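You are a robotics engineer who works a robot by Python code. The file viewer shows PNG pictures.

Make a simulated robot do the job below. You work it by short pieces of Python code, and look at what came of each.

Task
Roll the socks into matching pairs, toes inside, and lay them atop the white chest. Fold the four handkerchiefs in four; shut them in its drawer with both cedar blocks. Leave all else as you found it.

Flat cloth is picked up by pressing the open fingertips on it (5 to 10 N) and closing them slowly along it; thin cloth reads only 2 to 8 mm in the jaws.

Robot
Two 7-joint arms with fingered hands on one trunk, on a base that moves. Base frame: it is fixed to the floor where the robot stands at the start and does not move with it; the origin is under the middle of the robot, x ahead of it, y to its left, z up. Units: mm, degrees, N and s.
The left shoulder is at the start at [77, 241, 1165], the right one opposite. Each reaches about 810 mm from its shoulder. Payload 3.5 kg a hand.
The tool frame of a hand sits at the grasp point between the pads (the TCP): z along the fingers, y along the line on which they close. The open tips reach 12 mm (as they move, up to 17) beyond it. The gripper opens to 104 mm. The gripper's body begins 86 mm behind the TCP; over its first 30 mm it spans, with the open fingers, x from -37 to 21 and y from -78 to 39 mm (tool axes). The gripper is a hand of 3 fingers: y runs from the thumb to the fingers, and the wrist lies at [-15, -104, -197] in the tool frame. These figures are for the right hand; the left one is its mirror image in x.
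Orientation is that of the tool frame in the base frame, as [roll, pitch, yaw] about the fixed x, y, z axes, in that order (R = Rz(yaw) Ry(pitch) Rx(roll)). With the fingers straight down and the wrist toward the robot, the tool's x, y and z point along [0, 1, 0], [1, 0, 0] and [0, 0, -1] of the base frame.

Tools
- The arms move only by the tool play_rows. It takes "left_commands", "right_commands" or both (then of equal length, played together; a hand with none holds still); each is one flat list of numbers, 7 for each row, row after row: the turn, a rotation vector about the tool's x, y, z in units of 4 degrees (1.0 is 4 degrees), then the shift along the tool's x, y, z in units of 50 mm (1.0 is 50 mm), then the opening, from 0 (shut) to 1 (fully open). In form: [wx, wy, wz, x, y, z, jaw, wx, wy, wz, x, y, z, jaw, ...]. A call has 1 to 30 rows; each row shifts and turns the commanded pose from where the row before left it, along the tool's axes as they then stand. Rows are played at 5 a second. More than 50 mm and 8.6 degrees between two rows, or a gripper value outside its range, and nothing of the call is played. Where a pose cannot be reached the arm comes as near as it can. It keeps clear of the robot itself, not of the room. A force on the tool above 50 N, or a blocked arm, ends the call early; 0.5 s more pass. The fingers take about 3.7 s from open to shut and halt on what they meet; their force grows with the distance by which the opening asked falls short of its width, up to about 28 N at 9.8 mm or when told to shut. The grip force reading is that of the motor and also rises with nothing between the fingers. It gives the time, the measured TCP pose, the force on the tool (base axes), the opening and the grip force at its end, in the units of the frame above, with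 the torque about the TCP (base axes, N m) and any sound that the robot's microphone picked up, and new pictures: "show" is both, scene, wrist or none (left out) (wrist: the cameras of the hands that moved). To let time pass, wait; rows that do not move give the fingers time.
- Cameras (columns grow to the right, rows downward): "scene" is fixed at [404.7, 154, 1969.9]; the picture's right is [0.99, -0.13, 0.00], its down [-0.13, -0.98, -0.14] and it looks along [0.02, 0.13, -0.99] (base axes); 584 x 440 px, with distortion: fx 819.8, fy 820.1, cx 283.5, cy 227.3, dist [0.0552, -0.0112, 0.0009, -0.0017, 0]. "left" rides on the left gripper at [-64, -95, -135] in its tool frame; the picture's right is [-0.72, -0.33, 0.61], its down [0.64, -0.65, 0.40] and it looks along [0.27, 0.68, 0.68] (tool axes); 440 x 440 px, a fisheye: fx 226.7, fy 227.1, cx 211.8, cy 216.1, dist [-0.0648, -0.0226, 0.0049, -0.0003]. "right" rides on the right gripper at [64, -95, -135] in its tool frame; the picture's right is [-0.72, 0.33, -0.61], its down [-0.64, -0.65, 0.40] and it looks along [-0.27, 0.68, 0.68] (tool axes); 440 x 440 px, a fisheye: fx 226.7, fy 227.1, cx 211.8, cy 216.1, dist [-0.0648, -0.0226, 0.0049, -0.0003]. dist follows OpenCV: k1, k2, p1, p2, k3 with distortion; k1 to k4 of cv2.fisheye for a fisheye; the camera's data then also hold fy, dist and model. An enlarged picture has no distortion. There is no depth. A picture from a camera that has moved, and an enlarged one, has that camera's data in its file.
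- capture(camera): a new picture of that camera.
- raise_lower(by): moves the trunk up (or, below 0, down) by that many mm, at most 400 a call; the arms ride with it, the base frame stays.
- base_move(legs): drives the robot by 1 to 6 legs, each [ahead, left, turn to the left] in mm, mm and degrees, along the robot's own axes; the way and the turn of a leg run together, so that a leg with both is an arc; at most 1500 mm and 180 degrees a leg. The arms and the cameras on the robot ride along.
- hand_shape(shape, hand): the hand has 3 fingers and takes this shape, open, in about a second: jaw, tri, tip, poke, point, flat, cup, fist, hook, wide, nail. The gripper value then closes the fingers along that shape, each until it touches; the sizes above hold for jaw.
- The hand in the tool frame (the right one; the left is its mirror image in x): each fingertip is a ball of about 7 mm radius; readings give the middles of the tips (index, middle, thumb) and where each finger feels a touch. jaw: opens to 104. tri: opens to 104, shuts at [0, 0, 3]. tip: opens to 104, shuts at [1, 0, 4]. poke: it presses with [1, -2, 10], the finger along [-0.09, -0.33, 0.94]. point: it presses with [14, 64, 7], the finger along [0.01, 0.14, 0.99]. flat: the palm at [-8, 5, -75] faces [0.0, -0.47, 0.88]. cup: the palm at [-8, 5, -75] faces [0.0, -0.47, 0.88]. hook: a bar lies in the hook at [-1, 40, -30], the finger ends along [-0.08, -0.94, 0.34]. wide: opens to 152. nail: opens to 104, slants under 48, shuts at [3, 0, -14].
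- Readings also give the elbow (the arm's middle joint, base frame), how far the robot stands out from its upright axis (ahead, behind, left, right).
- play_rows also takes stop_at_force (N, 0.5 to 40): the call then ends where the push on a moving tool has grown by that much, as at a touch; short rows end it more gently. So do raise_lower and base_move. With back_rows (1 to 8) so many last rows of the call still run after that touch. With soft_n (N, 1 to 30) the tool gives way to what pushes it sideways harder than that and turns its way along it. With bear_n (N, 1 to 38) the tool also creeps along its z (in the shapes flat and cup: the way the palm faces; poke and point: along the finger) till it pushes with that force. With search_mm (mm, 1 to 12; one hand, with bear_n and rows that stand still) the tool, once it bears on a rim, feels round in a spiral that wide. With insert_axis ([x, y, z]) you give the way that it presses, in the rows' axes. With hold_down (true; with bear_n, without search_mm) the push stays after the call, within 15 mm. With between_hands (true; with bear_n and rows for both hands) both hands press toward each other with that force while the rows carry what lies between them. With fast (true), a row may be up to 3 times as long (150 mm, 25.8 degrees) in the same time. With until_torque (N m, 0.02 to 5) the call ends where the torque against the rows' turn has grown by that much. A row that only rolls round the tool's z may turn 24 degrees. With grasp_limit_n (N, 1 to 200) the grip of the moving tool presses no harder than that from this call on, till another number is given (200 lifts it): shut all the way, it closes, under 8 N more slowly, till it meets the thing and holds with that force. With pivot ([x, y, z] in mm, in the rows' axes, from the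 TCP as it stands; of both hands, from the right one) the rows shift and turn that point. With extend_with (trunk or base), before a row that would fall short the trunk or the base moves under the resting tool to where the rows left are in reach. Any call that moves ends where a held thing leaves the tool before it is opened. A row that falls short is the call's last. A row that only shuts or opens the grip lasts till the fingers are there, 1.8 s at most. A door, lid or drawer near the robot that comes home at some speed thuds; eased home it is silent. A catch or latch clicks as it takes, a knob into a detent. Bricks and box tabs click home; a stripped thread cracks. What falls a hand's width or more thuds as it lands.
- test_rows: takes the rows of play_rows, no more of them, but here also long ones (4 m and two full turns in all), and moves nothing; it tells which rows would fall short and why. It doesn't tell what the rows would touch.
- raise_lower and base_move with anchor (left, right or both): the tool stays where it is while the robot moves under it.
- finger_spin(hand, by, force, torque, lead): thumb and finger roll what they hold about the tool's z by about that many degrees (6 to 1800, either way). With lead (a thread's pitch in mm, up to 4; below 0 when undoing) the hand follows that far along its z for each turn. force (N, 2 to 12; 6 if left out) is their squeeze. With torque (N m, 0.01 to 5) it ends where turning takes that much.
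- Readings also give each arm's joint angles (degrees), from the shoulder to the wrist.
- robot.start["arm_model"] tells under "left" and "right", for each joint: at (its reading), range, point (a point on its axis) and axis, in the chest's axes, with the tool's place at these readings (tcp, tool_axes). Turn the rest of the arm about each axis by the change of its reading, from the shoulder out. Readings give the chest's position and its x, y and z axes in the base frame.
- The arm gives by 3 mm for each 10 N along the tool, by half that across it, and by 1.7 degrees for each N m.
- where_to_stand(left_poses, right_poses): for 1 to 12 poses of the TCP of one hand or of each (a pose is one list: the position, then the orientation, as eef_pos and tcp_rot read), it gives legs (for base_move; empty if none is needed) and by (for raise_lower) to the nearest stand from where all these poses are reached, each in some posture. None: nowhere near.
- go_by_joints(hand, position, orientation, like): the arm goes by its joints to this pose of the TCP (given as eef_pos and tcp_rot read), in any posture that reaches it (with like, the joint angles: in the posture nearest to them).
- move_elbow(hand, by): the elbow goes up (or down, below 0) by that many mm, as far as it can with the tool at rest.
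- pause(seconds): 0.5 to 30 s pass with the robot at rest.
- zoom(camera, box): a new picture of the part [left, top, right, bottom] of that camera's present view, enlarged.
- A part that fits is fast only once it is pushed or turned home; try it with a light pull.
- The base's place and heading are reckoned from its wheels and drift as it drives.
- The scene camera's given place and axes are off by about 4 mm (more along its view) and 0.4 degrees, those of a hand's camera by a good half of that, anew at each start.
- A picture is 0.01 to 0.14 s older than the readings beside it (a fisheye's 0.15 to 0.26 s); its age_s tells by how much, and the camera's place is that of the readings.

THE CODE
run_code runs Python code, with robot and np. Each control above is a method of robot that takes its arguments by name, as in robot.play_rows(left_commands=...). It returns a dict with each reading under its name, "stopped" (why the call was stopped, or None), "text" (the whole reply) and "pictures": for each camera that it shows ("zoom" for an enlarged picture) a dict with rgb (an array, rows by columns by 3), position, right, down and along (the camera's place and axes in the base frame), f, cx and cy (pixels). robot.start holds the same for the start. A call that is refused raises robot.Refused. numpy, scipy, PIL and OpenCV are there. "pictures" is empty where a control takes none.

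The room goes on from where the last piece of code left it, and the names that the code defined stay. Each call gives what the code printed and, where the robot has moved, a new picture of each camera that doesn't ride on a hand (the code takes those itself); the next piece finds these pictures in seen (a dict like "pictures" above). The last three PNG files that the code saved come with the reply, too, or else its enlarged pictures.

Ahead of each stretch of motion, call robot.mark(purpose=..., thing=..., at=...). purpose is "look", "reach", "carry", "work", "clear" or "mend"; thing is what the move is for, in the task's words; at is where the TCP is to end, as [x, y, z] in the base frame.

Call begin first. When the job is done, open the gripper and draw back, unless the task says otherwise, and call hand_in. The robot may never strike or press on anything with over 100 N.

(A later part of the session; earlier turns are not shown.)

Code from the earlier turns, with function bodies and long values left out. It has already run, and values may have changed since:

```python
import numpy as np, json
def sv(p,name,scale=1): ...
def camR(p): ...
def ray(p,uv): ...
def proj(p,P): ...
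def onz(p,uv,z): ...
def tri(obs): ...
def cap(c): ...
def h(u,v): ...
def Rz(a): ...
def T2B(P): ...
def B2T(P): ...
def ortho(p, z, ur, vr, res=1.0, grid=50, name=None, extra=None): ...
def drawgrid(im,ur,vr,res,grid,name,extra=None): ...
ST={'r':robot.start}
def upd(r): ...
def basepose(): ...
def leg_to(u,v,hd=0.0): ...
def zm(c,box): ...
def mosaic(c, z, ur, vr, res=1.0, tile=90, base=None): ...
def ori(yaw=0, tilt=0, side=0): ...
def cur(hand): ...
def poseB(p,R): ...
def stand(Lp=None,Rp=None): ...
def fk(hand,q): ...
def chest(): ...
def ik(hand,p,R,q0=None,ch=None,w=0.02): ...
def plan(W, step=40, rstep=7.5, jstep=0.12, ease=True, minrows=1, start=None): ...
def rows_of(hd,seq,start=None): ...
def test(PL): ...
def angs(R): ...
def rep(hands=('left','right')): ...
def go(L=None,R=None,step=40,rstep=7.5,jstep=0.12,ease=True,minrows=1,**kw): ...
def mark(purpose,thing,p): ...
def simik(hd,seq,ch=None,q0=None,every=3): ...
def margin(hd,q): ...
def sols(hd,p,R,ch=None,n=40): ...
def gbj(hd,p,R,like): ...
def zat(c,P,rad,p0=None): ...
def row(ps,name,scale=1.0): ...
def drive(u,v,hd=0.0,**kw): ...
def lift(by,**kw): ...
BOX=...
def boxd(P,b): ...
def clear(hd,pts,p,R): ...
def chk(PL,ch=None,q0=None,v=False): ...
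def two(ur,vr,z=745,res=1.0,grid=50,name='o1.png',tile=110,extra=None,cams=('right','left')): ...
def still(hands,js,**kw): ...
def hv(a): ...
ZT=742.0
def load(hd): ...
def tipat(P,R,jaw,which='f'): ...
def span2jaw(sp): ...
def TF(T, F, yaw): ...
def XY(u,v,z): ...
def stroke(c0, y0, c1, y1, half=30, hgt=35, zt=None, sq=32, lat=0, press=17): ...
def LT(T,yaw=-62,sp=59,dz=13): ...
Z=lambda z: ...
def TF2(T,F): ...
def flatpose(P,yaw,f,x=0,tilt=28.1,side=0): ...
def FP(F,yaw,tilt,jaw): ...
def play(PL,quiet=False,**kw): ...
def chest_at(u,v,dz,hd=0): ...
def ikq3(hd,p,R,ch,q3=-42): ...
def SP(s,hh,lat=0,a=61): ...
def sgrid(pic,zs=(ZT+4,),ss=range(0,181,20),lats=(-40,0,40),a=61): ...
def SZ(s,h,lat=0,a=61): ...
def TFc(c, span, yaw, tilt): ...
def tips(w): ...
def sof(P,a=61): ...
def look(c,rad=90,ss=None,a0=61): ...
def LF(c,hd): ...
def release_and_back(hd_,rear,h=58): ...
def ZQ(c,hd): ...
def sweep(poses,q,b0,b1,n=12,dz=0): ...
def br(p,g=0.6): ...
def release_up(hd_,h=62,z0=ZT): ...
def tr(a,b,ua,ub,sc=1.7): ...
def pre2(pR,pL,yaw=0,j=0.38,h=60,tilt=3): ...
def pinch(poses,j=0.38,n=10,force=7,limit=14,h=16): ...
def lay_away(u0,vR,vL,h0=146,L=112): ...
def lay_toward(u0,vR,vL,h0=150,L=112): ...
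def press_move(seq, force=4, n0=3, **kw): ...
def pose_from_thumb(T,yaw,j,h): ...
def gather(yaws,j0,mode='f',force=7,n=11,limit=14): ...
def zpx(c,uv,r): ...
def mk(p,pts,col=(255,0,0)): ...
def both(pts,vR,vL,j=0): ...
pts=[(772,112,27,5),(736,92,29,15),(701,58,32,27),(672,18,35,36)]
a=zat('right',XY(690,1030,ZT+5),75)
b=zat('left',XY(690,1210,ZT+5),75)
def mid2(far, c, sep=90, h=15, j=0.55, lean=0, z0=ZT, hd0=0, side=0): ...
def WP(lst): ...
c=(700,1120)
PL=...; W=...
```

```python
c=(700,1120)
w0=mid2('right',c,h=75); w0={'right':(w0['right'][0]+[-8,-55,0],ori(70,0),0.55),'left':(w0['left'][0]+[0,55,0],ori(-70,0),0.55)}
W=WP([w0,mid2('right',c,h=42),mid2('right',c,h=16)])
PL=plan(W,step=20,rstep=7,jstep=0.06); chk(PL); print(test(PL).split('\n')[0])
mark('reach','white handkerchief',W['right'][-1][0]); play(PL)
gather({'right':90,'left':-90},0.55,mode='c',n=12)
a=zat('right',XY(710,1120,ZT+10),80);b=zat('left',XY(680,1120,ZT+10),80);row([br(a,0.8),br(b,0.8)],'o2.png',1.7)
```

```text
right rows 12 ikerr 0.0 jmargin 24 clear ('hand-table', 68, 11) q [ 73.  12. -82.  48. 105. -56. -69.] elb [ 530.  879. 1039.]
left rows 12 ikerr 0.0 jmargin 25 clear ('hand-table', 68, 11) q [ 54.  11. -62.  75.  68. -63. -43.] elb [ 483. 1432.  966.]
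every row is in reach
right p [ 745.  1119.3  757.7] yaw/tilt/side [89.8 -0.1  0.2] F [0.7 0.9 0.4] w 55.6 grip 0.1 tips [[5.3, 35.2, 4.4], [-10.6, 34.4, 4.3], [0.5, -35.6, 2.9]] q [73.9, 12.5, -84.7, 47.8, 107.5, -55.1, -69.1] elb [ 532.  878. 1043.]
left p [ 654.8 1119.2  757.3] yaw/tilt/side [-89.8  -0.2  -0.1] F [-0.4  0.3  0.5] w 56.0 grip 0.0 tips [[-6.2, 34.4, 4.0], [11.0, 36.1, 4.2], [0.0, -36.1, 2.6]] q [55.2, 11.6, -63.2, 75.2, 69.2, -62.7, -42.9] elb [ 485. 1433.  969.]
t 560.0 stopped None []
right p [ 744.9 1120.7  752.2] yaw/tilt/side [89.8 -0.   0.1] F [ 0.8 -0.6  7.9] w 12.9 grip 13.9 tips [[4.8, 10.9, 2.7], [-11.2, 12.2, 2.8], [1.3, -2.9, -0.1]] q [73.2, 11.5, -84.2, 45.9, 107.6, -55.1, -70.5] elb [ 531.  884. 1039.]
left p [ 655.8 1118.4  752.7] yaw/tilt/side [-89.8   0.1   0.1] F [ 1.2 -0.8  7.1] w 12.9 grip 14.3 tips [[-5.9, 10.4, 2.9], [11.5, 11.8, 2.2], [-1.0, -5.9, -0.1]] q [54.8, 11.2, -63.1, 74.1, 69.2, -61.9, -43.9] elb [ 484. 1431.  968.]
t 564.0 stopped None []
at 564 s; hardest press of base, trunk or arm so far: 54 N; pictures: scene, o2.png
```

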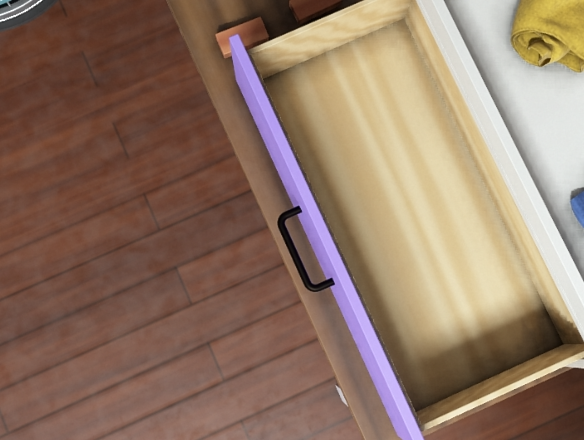

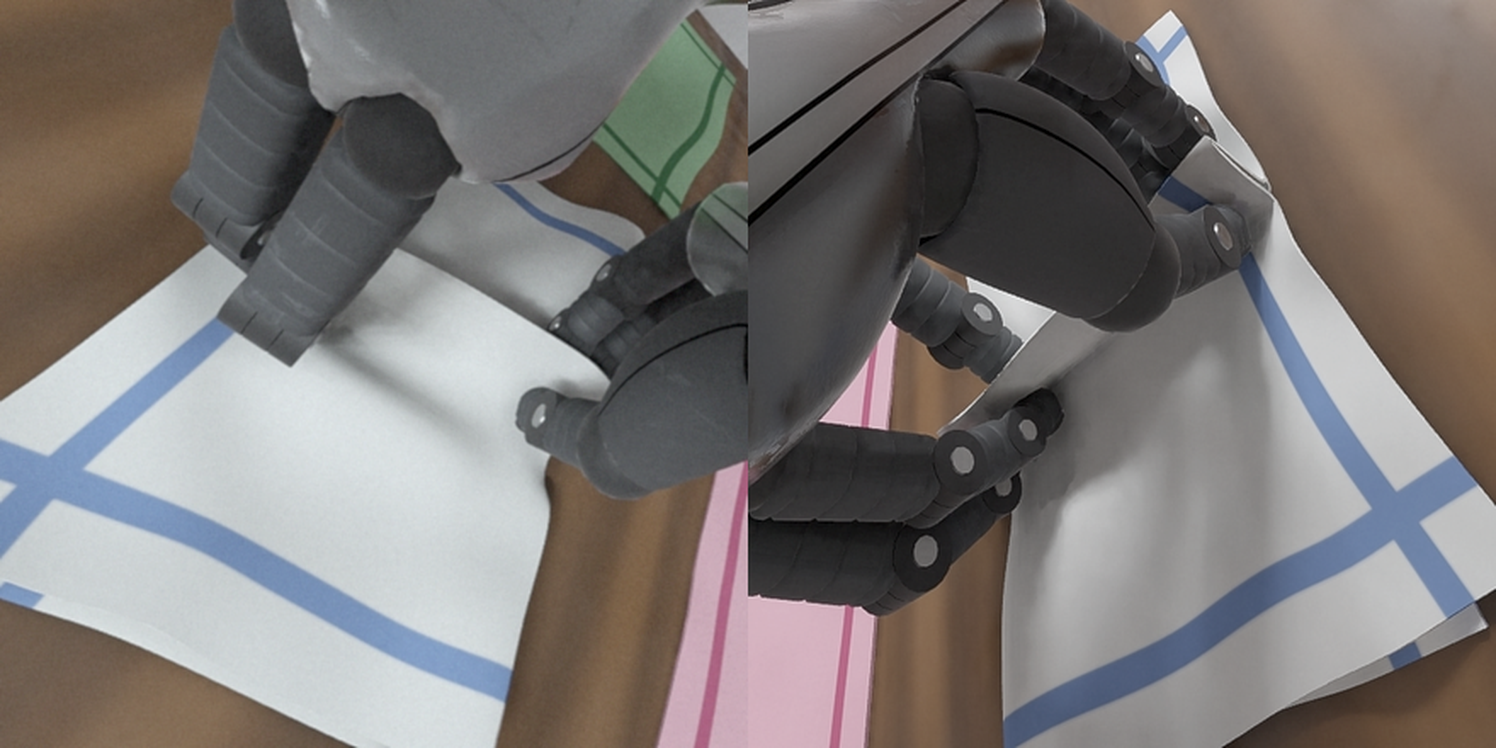

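```python
W=WP([mid2('right',c,h=45,j=0),mid2('right',(690,1120),h=140,j=0)])
PL=plan(W,step=18); chk(PL)
mark('work','white handkerchief',W['right'][-1][0]); play(PL)
a=zat('right',XY(690,1120,ZT+90),110);b=zat('left',XY(690,1120,ZT+90),110);row([br(a,0.8),br(b,0.8)],'o2.png',1.7)
```

```text
right rows 9 ikerr 0.0 jmargin 36 clear ('hand-table', 72, 0) q [ 86.  22. -85.  69. 106. -60. -51.] elb [ 542.  831. 1104.]
left rows 9 ikerr 0.0 jmargin 35 clear ('hand-table', 73, 0) q [ 64.  15. -59.  91.  72. -75. -28.] elb [ 511. 1450. 1009.]
right p [ 734.9 1118.8  878.2] yaw/tilt/side [90.3 -0.2  0.2] F [ 0.5  0.5 -0.2] w 8.0 grip 14.0 tips [[7.0, 11.0, 3.8], [-9.0, 11.2, 3.0], [2.1, -3.4, 1.0]] q [85.3, 21.8, -84.1, 69.3, 105.9, -60.7, -51.3] elb [ 542.  831. 1101.]
left p [ 644.6 1120.8  878.5] yaw/tilt/side [-89.8  -0.2  -0.1] F [0.2 0.1 0. ] w 8.0 grip 15.0 tips [[-6.4, 10.4, 3.9], [10.4, 9.5, 3.3], [-1.3, -6.6, 1.1]] q [63.4, 14.8, -58.7, 91.8, 71.4, -75.5, -27.8] elb [ 511. 1450. 1005.]
t 566.3 stopped None []
at 566 s; hardest press of base, trunk or arm so far: 54 N; pictures: scene, o2.png
```

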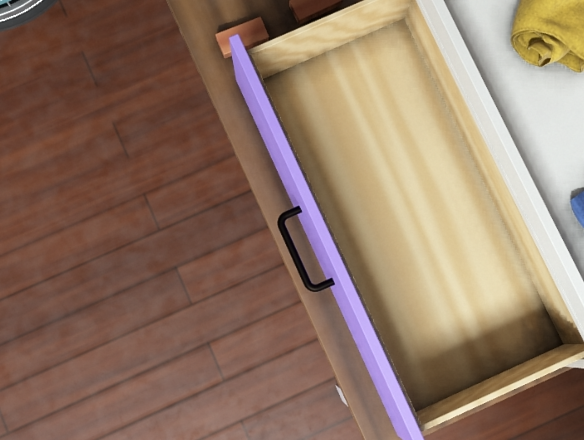

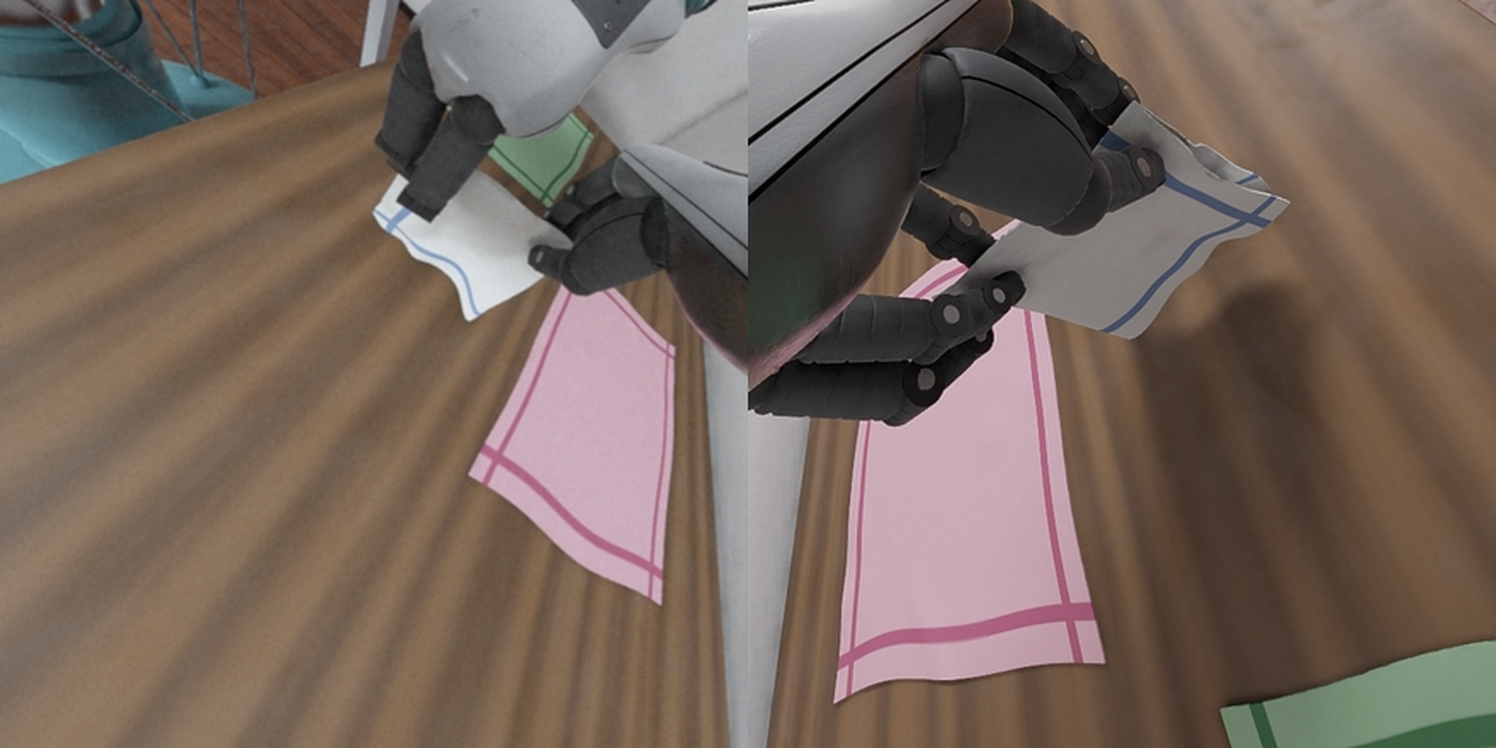

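```python
W=WP([mid2('right',(655,1120),h=1035-ZT,j=0)])
PL=plan(W,step=25); q=chk(PL); print(test(PL).split('\n')[0])
mark('carry','white handkerchief',XY(700,380,1035)); play(PL)
sweep({h:(*cur(h),0) for h in PL},{h:ST['r'][h+'_joint angles'] for h in PL},(182,1158,0),(182,415,0))
drive(182,415,0); rep()
a=cap('right');b=cap('left');row([a,b],'o2.png',1.8)
two((480,860),(-200,560),z=766,res=1.0,cams=('right','left','scene'))
```

```text
right rows 8 ikerr 0.0 jmargin 45 clear ('hand-table', 202, 0) q [100.  27. -80.  84. 111. -70. -35.] elb [ 540.  804. 1179.]
left rows 8 ikerr 0.0 jmargin 25 clear ('hand-table', 203, 0) q [ 78.  13. -51. 102.  81. -90. -11.] elb [ 545. 1442. 1076.]
every row is in reach
right p [ 699.4 1120.4 1035.2] yaw/tilt/side [90.2  0.3 -0.3] F [ 0.6  0.2 -0.5] w 8.0 grip 14.4 tips [[7.0, 11.0, 3.8], [-9.0, 11.2, 3.0], [2.1, -3.4, 1.0]] q [100.8, 27.5, -80.3, 84.0, 111.1, -69.4, -35.5] elb [ 540.  802. 1180.]
left p [ 610.4 1120.5 1034.3] yaw/tilt/side [-90.3  -0.2   0. ] F [ 0.1  0.2 -0.3] w 8.0 grip 13.5 tips [[-6.4, 10.4, 3.9], [10.4, 9.5, 3.3], [-1.3, -6.6, 1.1]] q [77.8, 12.6, -50.9, 101.8, 81.1, -90.1, -11.3] elb [ 544. 1441. 1075.]
t 569.1 stopped None []
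right sweep ('hand-chest', 135, np.float64(0.91)) end [ 699.  377. 1035.]
left sweep ('hand-chest', 184, np.float64(1.0)) end [ 610.  377. 1034.]
base [191.95 408.93] 0.5 stopped None
left p [ 619.2  374.7 1034.6] yaw/tilt/side [-89.8  -0.3   0. ] F [-0.1 -0.1  0.1] w 8.0 grip 13.6 tips [[-6.4, 10.4, 3.9], [10.4, 9.5, 3.3], [-1.3, -6.6, 1.1]] q [77.8, 12.5, -50.9, 101.8, 81.2, -90.1, -11.3] elb [ 551.  695. 1075.]
right p [ 708.6  375.3 1035.1] yaw/tilt/side [90.7  0.4 -0.3] F [0.6 0.6 0.4] w 8.0 grip 13.9 tips [[7.0, 11.0, 3.8], [-9.0, 11.2, 3.0], [2.1, -3.4, 1.0]] q [100.8, 27.5, -80.4, 84.0, 111.2, -69.3, -35.6] elb [ 552.   56. 1180.]
t 573.0 stopped None []
at 574 s; hardest press of base, trunk or arm so far: 54 N; pictures: scene, o2.png, o1.png
```

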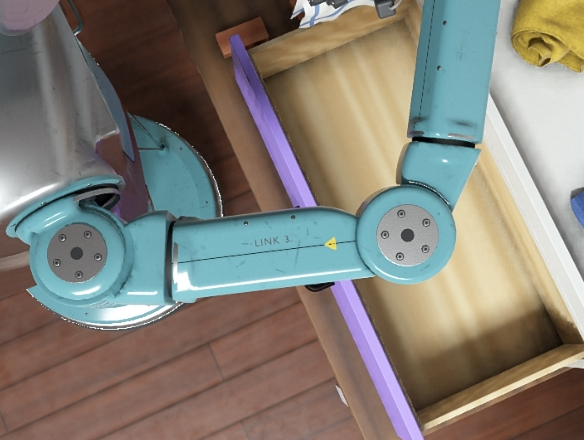

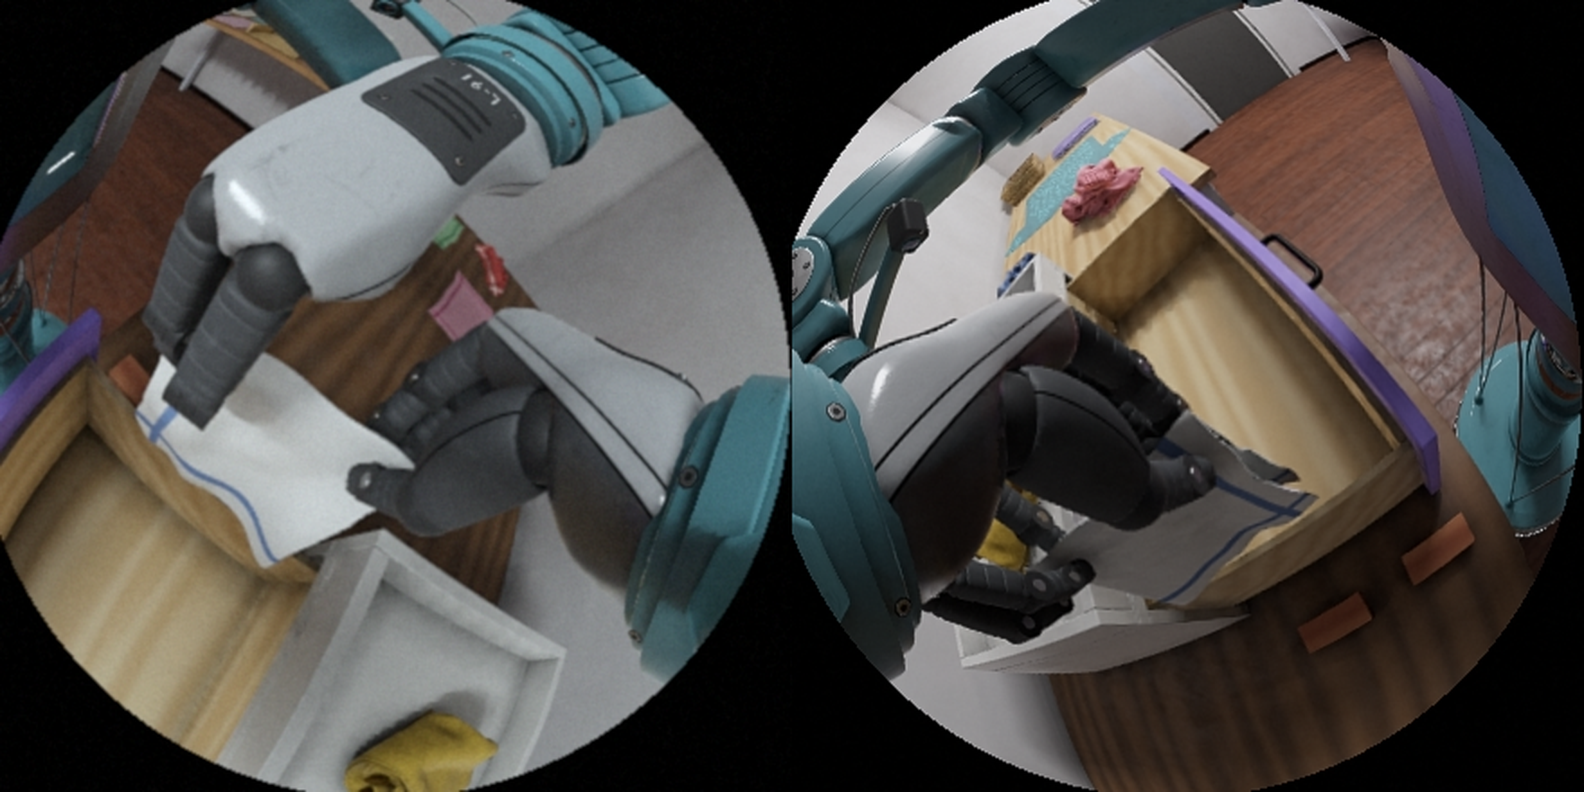

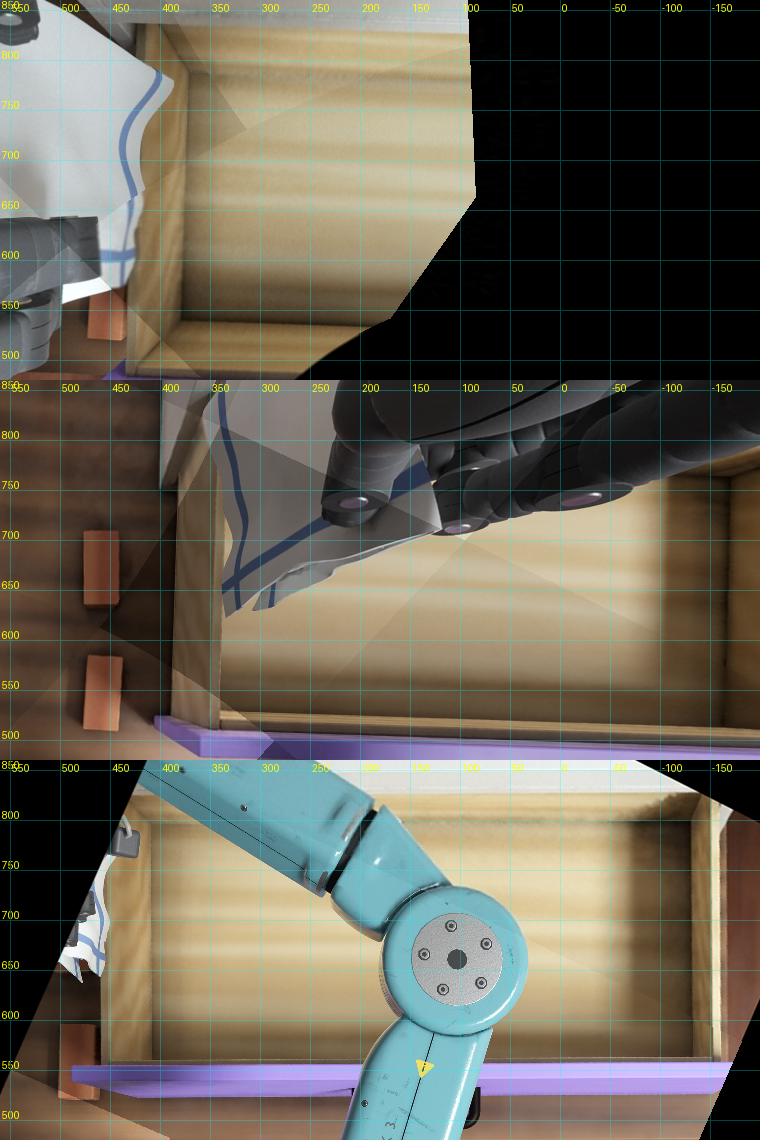

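```python
two((480,820),(-220,480),z=899,res=0.7,cams=('right','left','scene'))
```

```text
at 574 s; hardest press of base, trunk or arm so far: 54 N; pictures: o1.png
```

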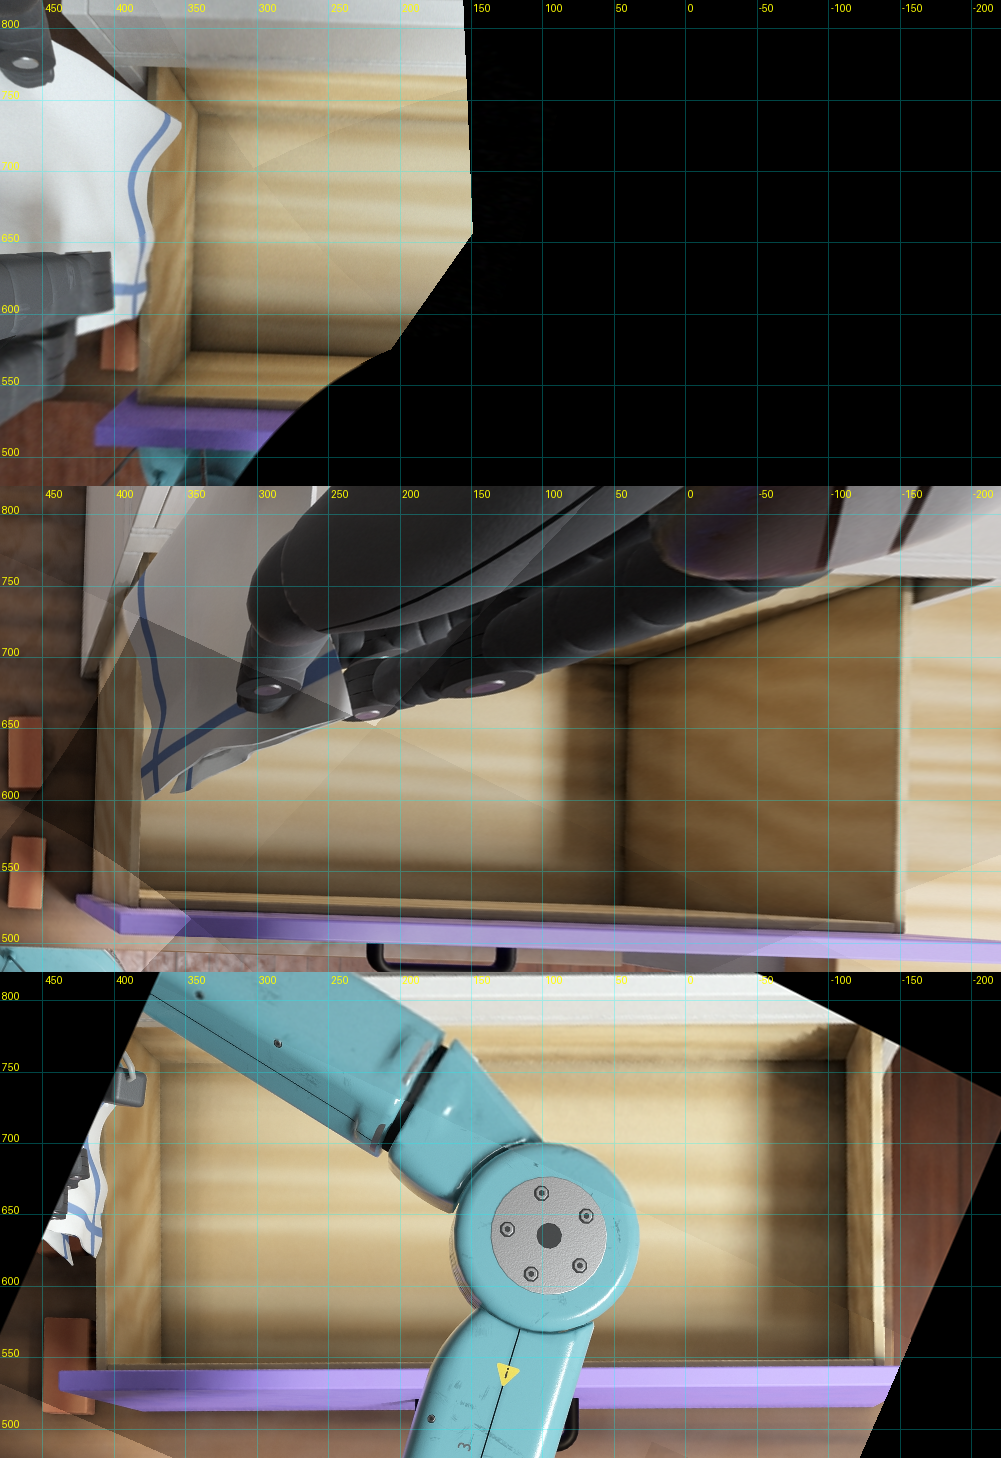

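```python
c=XY(530,390,900)
a=zat('right',c,45);b=zat('left',c,45);row([br(a,0.7),br(b,0.7)],'o2.png',1.8)
```

```text
at 574 s; hardest press of base, trunk or arm so far: 54 N; pictures: o2.png
```

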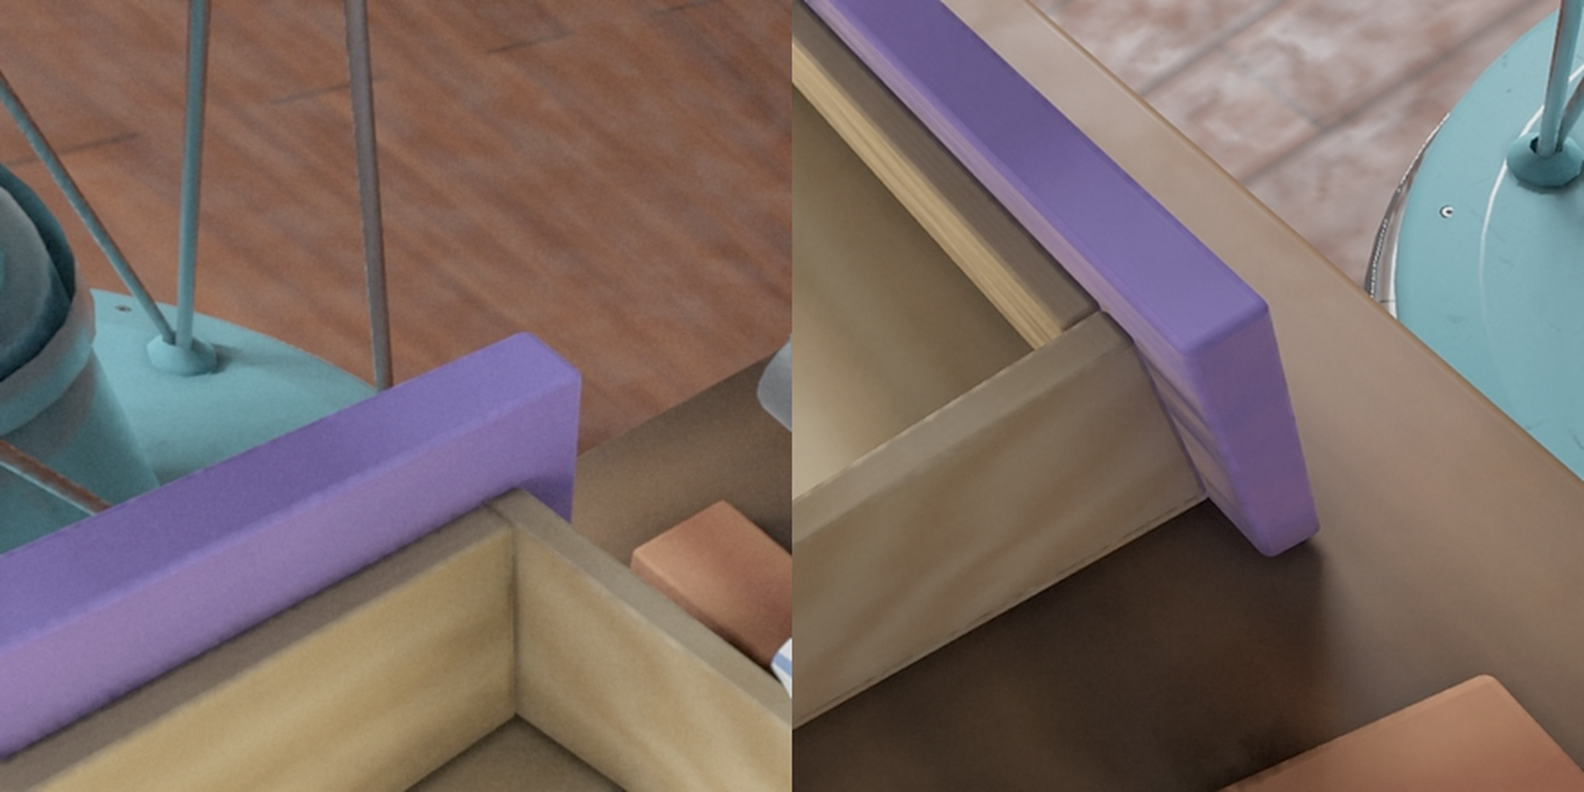

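```python
for n,ua,ub in (('purple top outer',(527,331),(1268,303)),('purple top inner',(581,376),(1190,354)),('box inner top',(514,529),(1063,333)),('box outer top',(522,486),(1131,340)),('block corner',(722,501),(1490,674))):
    print(n,tr(a,b,ua,ub,1.8))
print(B2T(onz(a,np.array([516,715])/1.8,766)) if True else '')
```

```text
purple top outer (array([514., 404., 917.]), array([4.5, 4.5]))
purple top inner (array([527., 404., 915.]), array([4.4, 4.4]))
box inner top (array([535., 381., 883.]), array([4.1, 4.1]))
box outer top (array([528., 389., 885.]), array([4.5, 4.5]))
block corner (array([525., 450., 807.]), array([11.3, 11.3]))
[[540.56 379.42 766.  ]]
at 574 s; hardest press of base, trunk or arm so far: 54 N; pictures: none, as the robot has not moved
```

```python
def setbox(du,dv):
    # du,dv: where the drawer is in odometry, relative to the true frame
    o=np.array([du,dv,0])
    B={'front':([526,-185,745],[545,436,918]),'frontb':([545,-140,745],[555,414,890]),'sideL':([545,406,745],[790,416,892]),'sideR':([545,-142,745],[790,-132,892]),
       'chest':([780,-175,895],[1065,432,970]),'floor':([545,-140,700],[1065,414,766])}
    for k in list(BOX):
        if k not in('table','wall'): BOX.pop(k)
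    for k,(lo,hi) in B.items(): BOX[k]=(list(np.array(lo)+o),list(np.array(hi)+o))
setbox(-15,-28)
ZD=766
def dr(u,v,h,lean,j=0,hd0=-2,sep=90,fs=6):
    m=mid2('right',(u,v),sep=sep,h=h,j=j,lean=lean,z0=ZD,hd0=hd0)
    m['right']=(m['right'][0],ori(hd0+90,-lean,-fs),j); return m
def drawer_path(u,v0,hd0=-2,lean=-20):
    d=hv(hd0-90)
    pts=[(0,215,0),(2,114,-4),(30,90,-8),(66,62,-13),(98,38,-17),(122,20,lean)]
    return WP([dr(u+s*d[0],v0+s*d[1],h,l*(lean/-20) if i<5 else l,hd0=hd0) for i,(s,h,l) in enumerate(pts)])
W=drawer_path(658,362); PL=plan(W,step=16,rstep=6); chk(PL); print(test(PL).split('\n')[0])
for hd in PL:
    p,R,_=PL[hd][-1]; q,e,pts=ik(hd,p,R); print(hd,pts[3:].round(0),(p+R@[64 if hd=='right' else -64,-95,-135]).round(0))
```

```text
right rows 23 ikerr 0.0 jmargin 37 clear ('fore2-front', 15, 22) q [ 58.  47. -70.  77. 127. -52. -93.] elb [ 450.  -33. 1027.]
left rows 23 ikerr 0.0 jmargin 3 clear ('cam-front', 7, 22) q [ 67. -20. -76.  53.  58. -74. -25.] elb [ 502.  523. 1025.]
every row is in reach
right [[ 447.  -31. 1022.]
 [ 532.  -15.  987.]
 [ 692.   73.  936.]
 [ 697.  119.  907.]] [621. 106. 873.]
left [[ 505.  524. 1030.]
 [ 558.  449. 1011.]
 [ 625.  272. 1007.]
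 [ 624.  256.  954.]] [546. 287. 945.]
at 574 s; hardest press of base, trunk or arm so far: 54 N; pictures: scene
```

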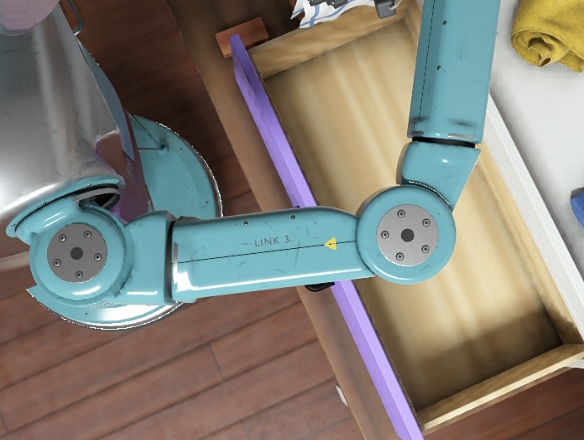

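```python
mark('carry','white handkerchief',W['right'][-1][0]); play(PL)
print([l for l in ST['r']['text'].split('\n') if 'hardest' in l or 'stop' in l])
two((540,790),(150,420),z=770,res=0.5)
```

```text
right p [699.  239.3 786.3] yaw/tilt/side [87.9 20.1 -6. ] F [-0.  -0.5  2. ] w 8.0 grip 14.3 tips [[6.6, 9.8, 2.4], [-11.0, 9.6, 3.5], [2.1, -3.4, 1.0]] q [58.2, 47.1, -69.8, 77.1, 126.8, -51.8, -92.7] elb [ 450.  -32. 1026.]
left p [609.5 241.9 785.8] yaw/tilt/side [-91.9 -20.   -0.3] F [-0.1  1.3  1. ] w 5.6 grip 14.3 tips [[-6.4, 10.4, 3.9], [10.4, 9.5, 3.3], [-1.7, -6.5, 2.2]] q [72.0, -19.2, -84.9, 52.5, 67.8, -69.6, -22.2] elb [ 514.  526. 1043.]
t 580.0 stopped None []
['hardest press of base, trunk or arm so far: 54 N', 'stops so far: 2']
at 580 s; hardest press of base, trunk or arm so far: 54 N; pictures: scene, o1.png
```

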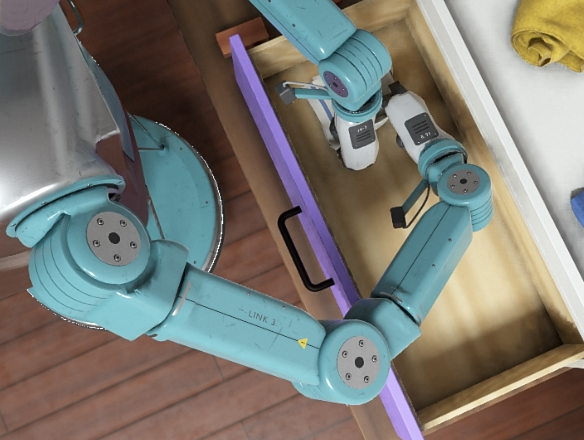

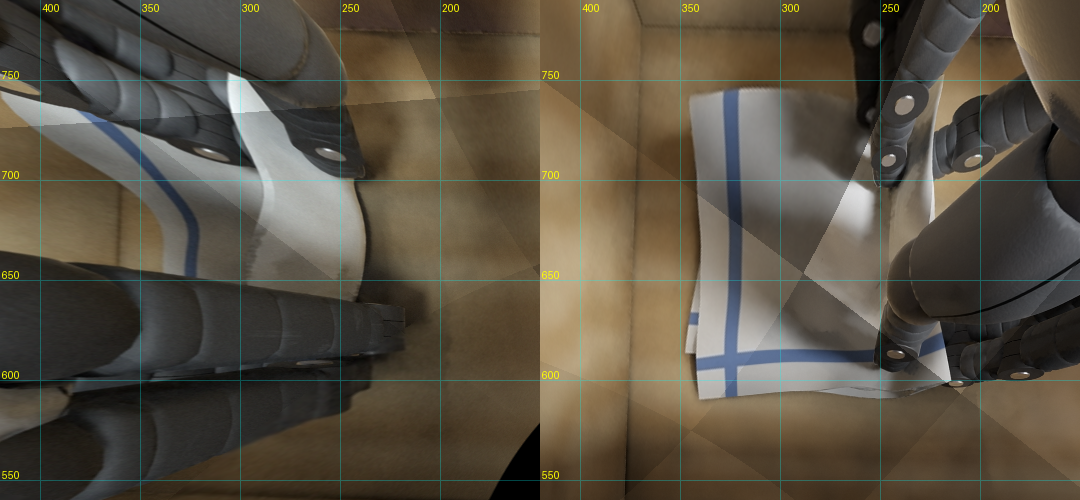

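```python
def drawer_release(u,v,hd0=-2,lean=-20):
    d=hv(hd0-90)
    return WP([dr(u+s*d[0],v+s*d[1],h,l,j=j,hd0=hd0,sep=sp) for s,h,l,j,sp in [(13,20,lean,0.24,90),(30,38,lean*0.75,0.3,90),(30,110,lean*0.3,0.3,94),(20,190,0,0.3,100)]])
pc=(cur('right')[0]+cur('left')[0])/2
W=drawer_release(pc[0],pc[1]); PL=plan(W,step=20,rstep=6,jstep=0.05); chk(PL); print(test(PL).split('\n')[0])
```

```text
right rows 16 ikerr 0.0 jmargin 36 clear ('fore2-front', 15, 0) q [ 87.  53. -76.  97. 107. -66. -51.] elb [ 473.  -54. 1130.]
left rows 16 ikerr 2.8 jmargin 2 clear ('cam-front', 7, 2) q [ 86.  -6. -77.  80.  81. -65. -11.] elb [ 557.  594. 1104.]
every row is in reach
at 580 s; hardest press of base, trunk or arm so far: 54 N; pictures: scene
```

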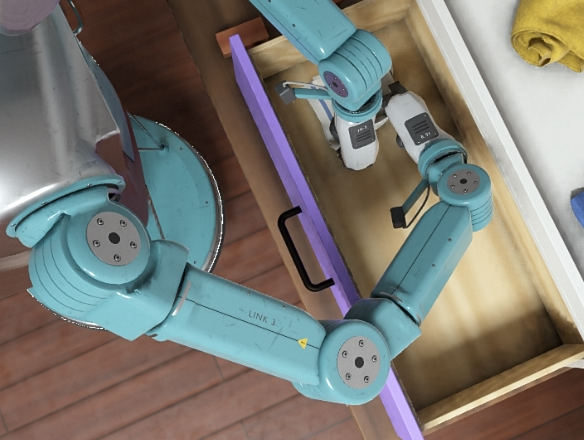

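```python
mark('clear','white handkerchief',W['right'][-1][0]); play(PL)
two((540,790),(150,420),z=772,res=0.5)
s=zat('scene',XY(675,310,775),110); row([s],'o2.png',1.6)
```

```text
right p [703.9 219.3 955.4] yaw/tilt/side [88.  -0.  -6.1] F [0.4 0.1 0.6] w 31.8 grip 0.0 tips [[6.3, 22.1, 4.5], [-11.0, 23.7, 3.5], [0.3, -24.6, 2.2]] q [86.7, 53.1, -75.5, 97.1, 106.7, -65.7, -50.9] elb [ 472.  -54. 1131.]
left p [601.9 222.8 955.8] yaw/tilt/side [-92.   -0.1   0.5] F [-0.3  0.3  0. ] w 30.8 grip 0.0 tips [[-6.3, 23.2, 4.7], [10.5, 21.9, 4.1], [0.7, -22.5, 3.1]] q [92.4, -4.5, -84.8, 80.9, 87.5, -58.0, -9.2] elb [ 563.  600. 1135.]
t 583.7 stopped None []
at 584 s; hardest press of base, trunk or arm so far: 54 N; pictures: scene, o1.png, o2.png
```

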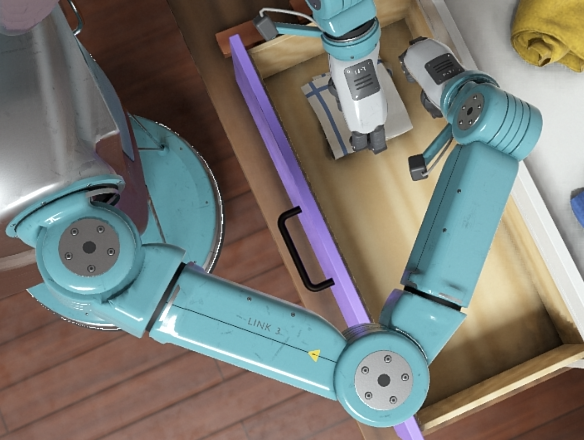

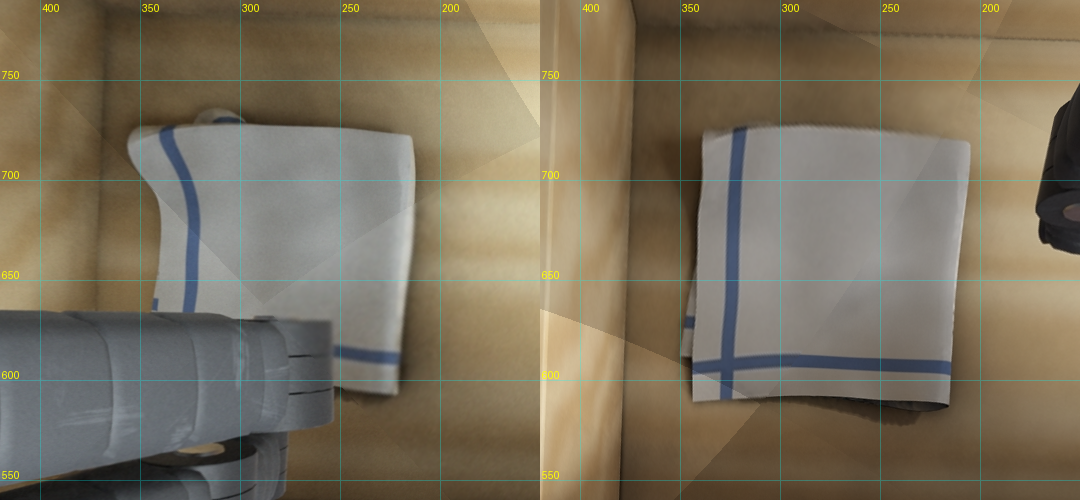

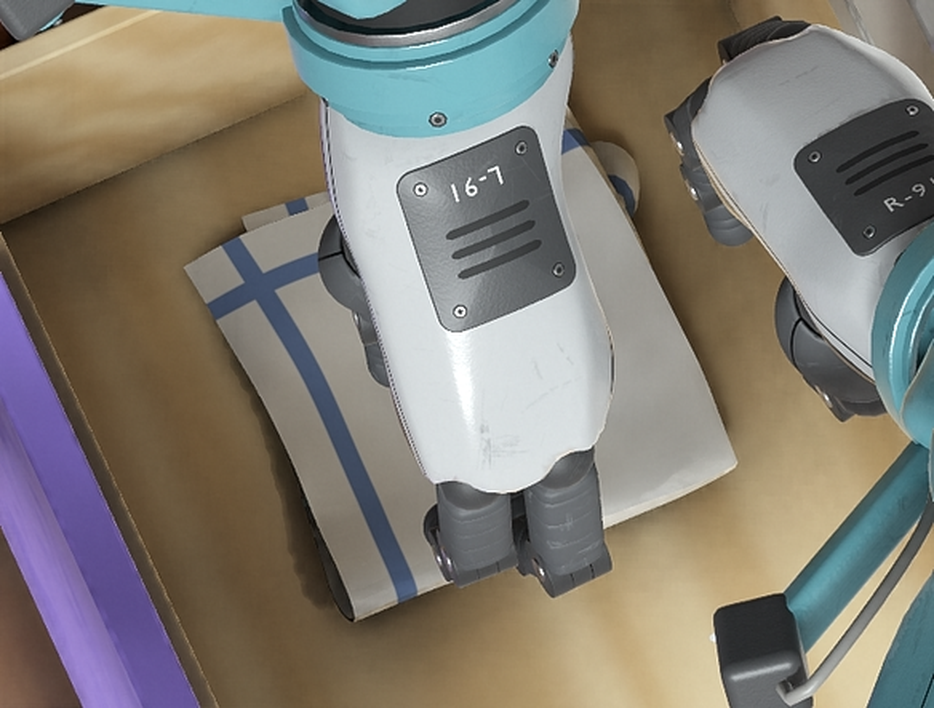

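```python
c=XY(715,320,780)
a=zat('right',c,55);b=zat('left',c,55);s=zat('scene',XY(735,345,780),50);row([br(a,0.7),br(b,0.7),s],'o2.png',1.3)
```

```text
at 584 s; hardest press of base, trunk or arm so far: 54 N; pictures: o2.png
```

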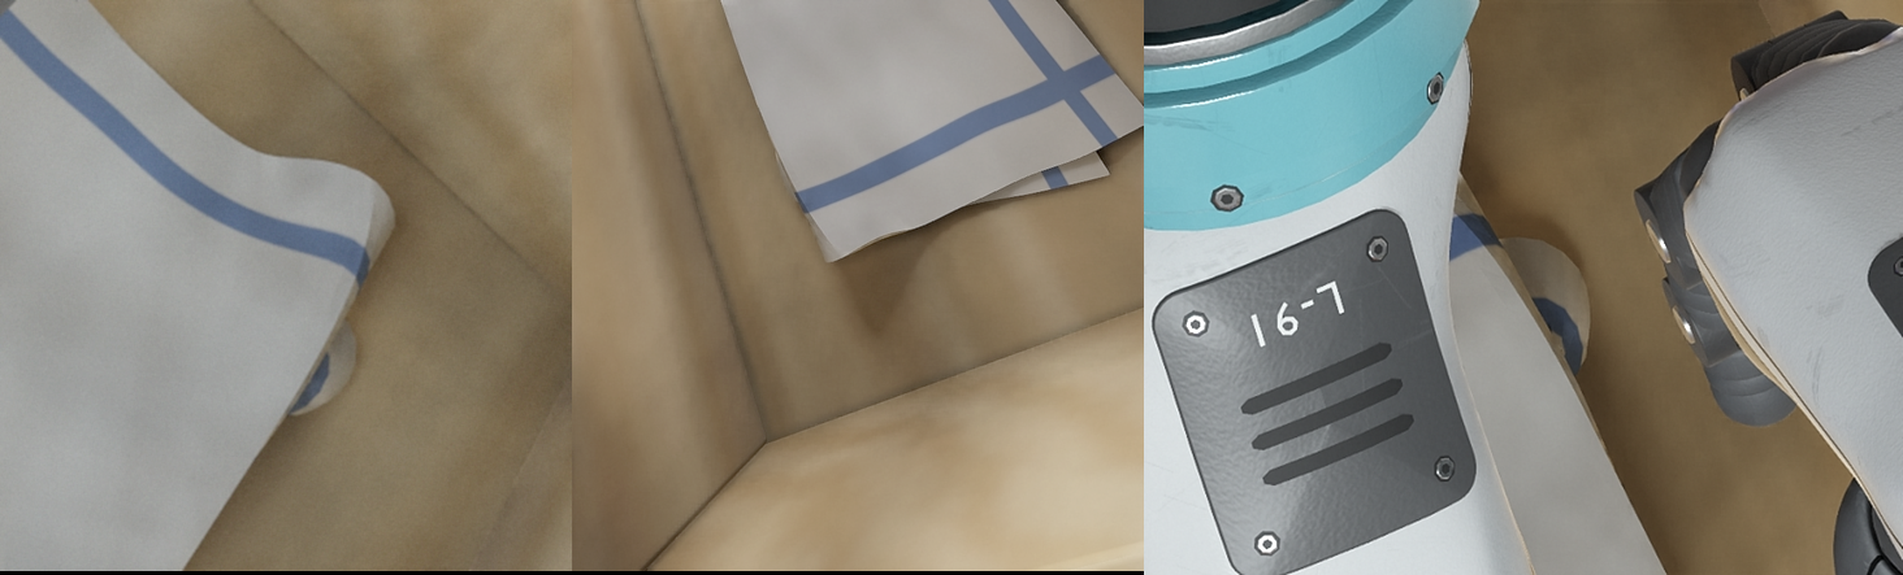

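```python
mark('reach','green handkerchief',XY(650,1320,850))
sweep({h:(*cur(h),0) for h in PL},{h:ST['r'][h+'_joint angles'] for h in PL},(192,409,0.5),(170,1400,-3))
drive(170,1400,-3); rep()
two((460,1120),(960,1620),z=744,res=1.0)
```

```text
right sweep ('hand-chest', 67, np.float64(0.0)) end [ 669. 1179.  955.]
left sweep ('hand-front', 109, np.float64(0.09)) end [ 568. 1189.  956.]
base [ 174.71 1371.16] -4.199999999999999 stopped None
left p [ 570.5 1151.4  955.4] yaw/tilt/side [-96.7  -0.1   0.5] F [-0.1  0.5  0.2] w 30.8 grip 0.1 tips [[-6.3, 23.2, 4.7], [10.5, 21.9, 4.1], [0.7, -22.5, 3.1]] q [92.3, -4.6, -84.8, 80.6, 87.5, -58.0, -9.4] elb [ 562. 1530. 1135.]
right p [ 670.8 1140.   955.7] yaw/tilt/side [83.3  0.  -6.1] F [ 0.4 -0.   0.2] w 31.8 grip 0.1 tips [[6.3, 22.1, 4.5], [-11.0, 23.7, 3.5], [0.3, -24.6, 2.2]] q [86.7, 53.2, -75.5, 97.1, 106.7, -65.7, -50.8] elb [ 418.  886. 1131.]
t 589.0 stopped None []
at 589 s; hardest press of base, trunk or arm so far: 54 N; pictures: scene, o1.png
```

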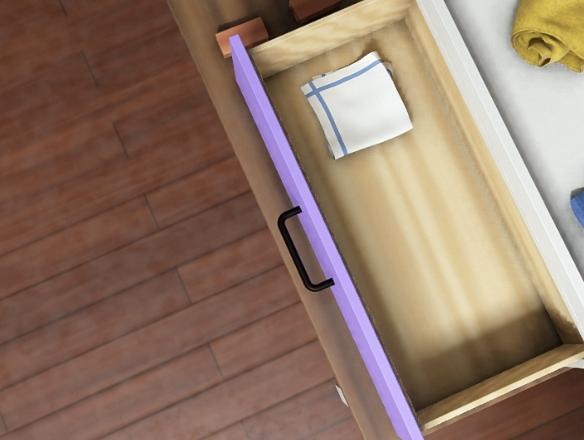

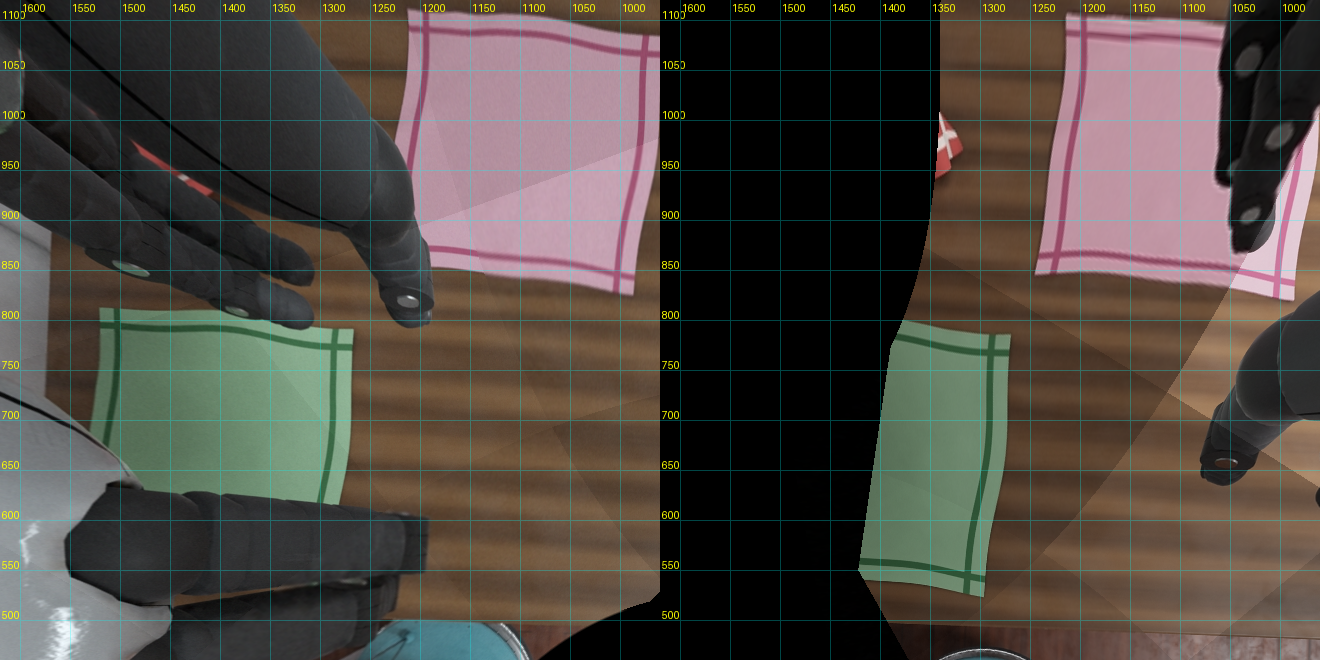

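```python
yw=-5.7
W={'right':[(XY(675,1190,900),ori(45,0),0.45),(XY(659,1302,ZT+62),ori(yw,0),0.58)],'left':[(XY(610,1360,900),ori(-55,0),0.45),(XY(680,1509,ZT+62),ori(yw,0),0.58)]}
PL=plan(W,step=32,rstep=7,jstep=0.06); chk(PL); print(test(PL).split('\n')[0])
mark('reach','green handkerchief',W['right'][-1][0]); play(PL)
two((490,840),(1240,1580),z=744.5,res=0.55)
```

```text
right rows 17 ikerr 0.0 jmargin 27 clear ('hand-table', 114, 16) q [ 65.  20. -84. 105.  21. -88.  84.] elb [ 474. 1029. 1007.]
left rows 17 ikerr 0.0 jmargin 20 clear ('hand-table', 114, 16) q [ 69.  47. -87. 116.  26. -71.  78.] elb [ 480. 1791. 1055.]
every row is in reach
right p [ 658.6 1302.4  804.5] yaw/tilt/side [-5.7 -0.1  0.1] F [0.6 0.2 0.5] w 59.1 grip 0.0 tips [[6.1, 36.3, 4.1], [-11.5, 37.5, 3.8], [0.5, -37.6, 2.1]] q [67.5, 20.5, -86.4, 105.1, 22.8, -87.1, 86.2] elb [ 479. 1028. 1016.]
left p [ 679.6 1509.8  804.2] yaw/tilt/side [-5.9 -0.1  0.1] F [-0.4 -0.1  0.1] w 58.4 grip 0.1 tips [[-6.5, 37.4, 3.6], [10.9, 36.9, 4.2], [0.9, -38.2, 3.3]] q [70.8, 47.3, -89.6, 116.0, 26.8, -69.9, 78.9] elb [ 482. 1791. 1061.]
t 592.8 stopped None []
at 593 s; hardest press of base, trunk or arm so far: 54 N; pictures: scene, o1.png
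```

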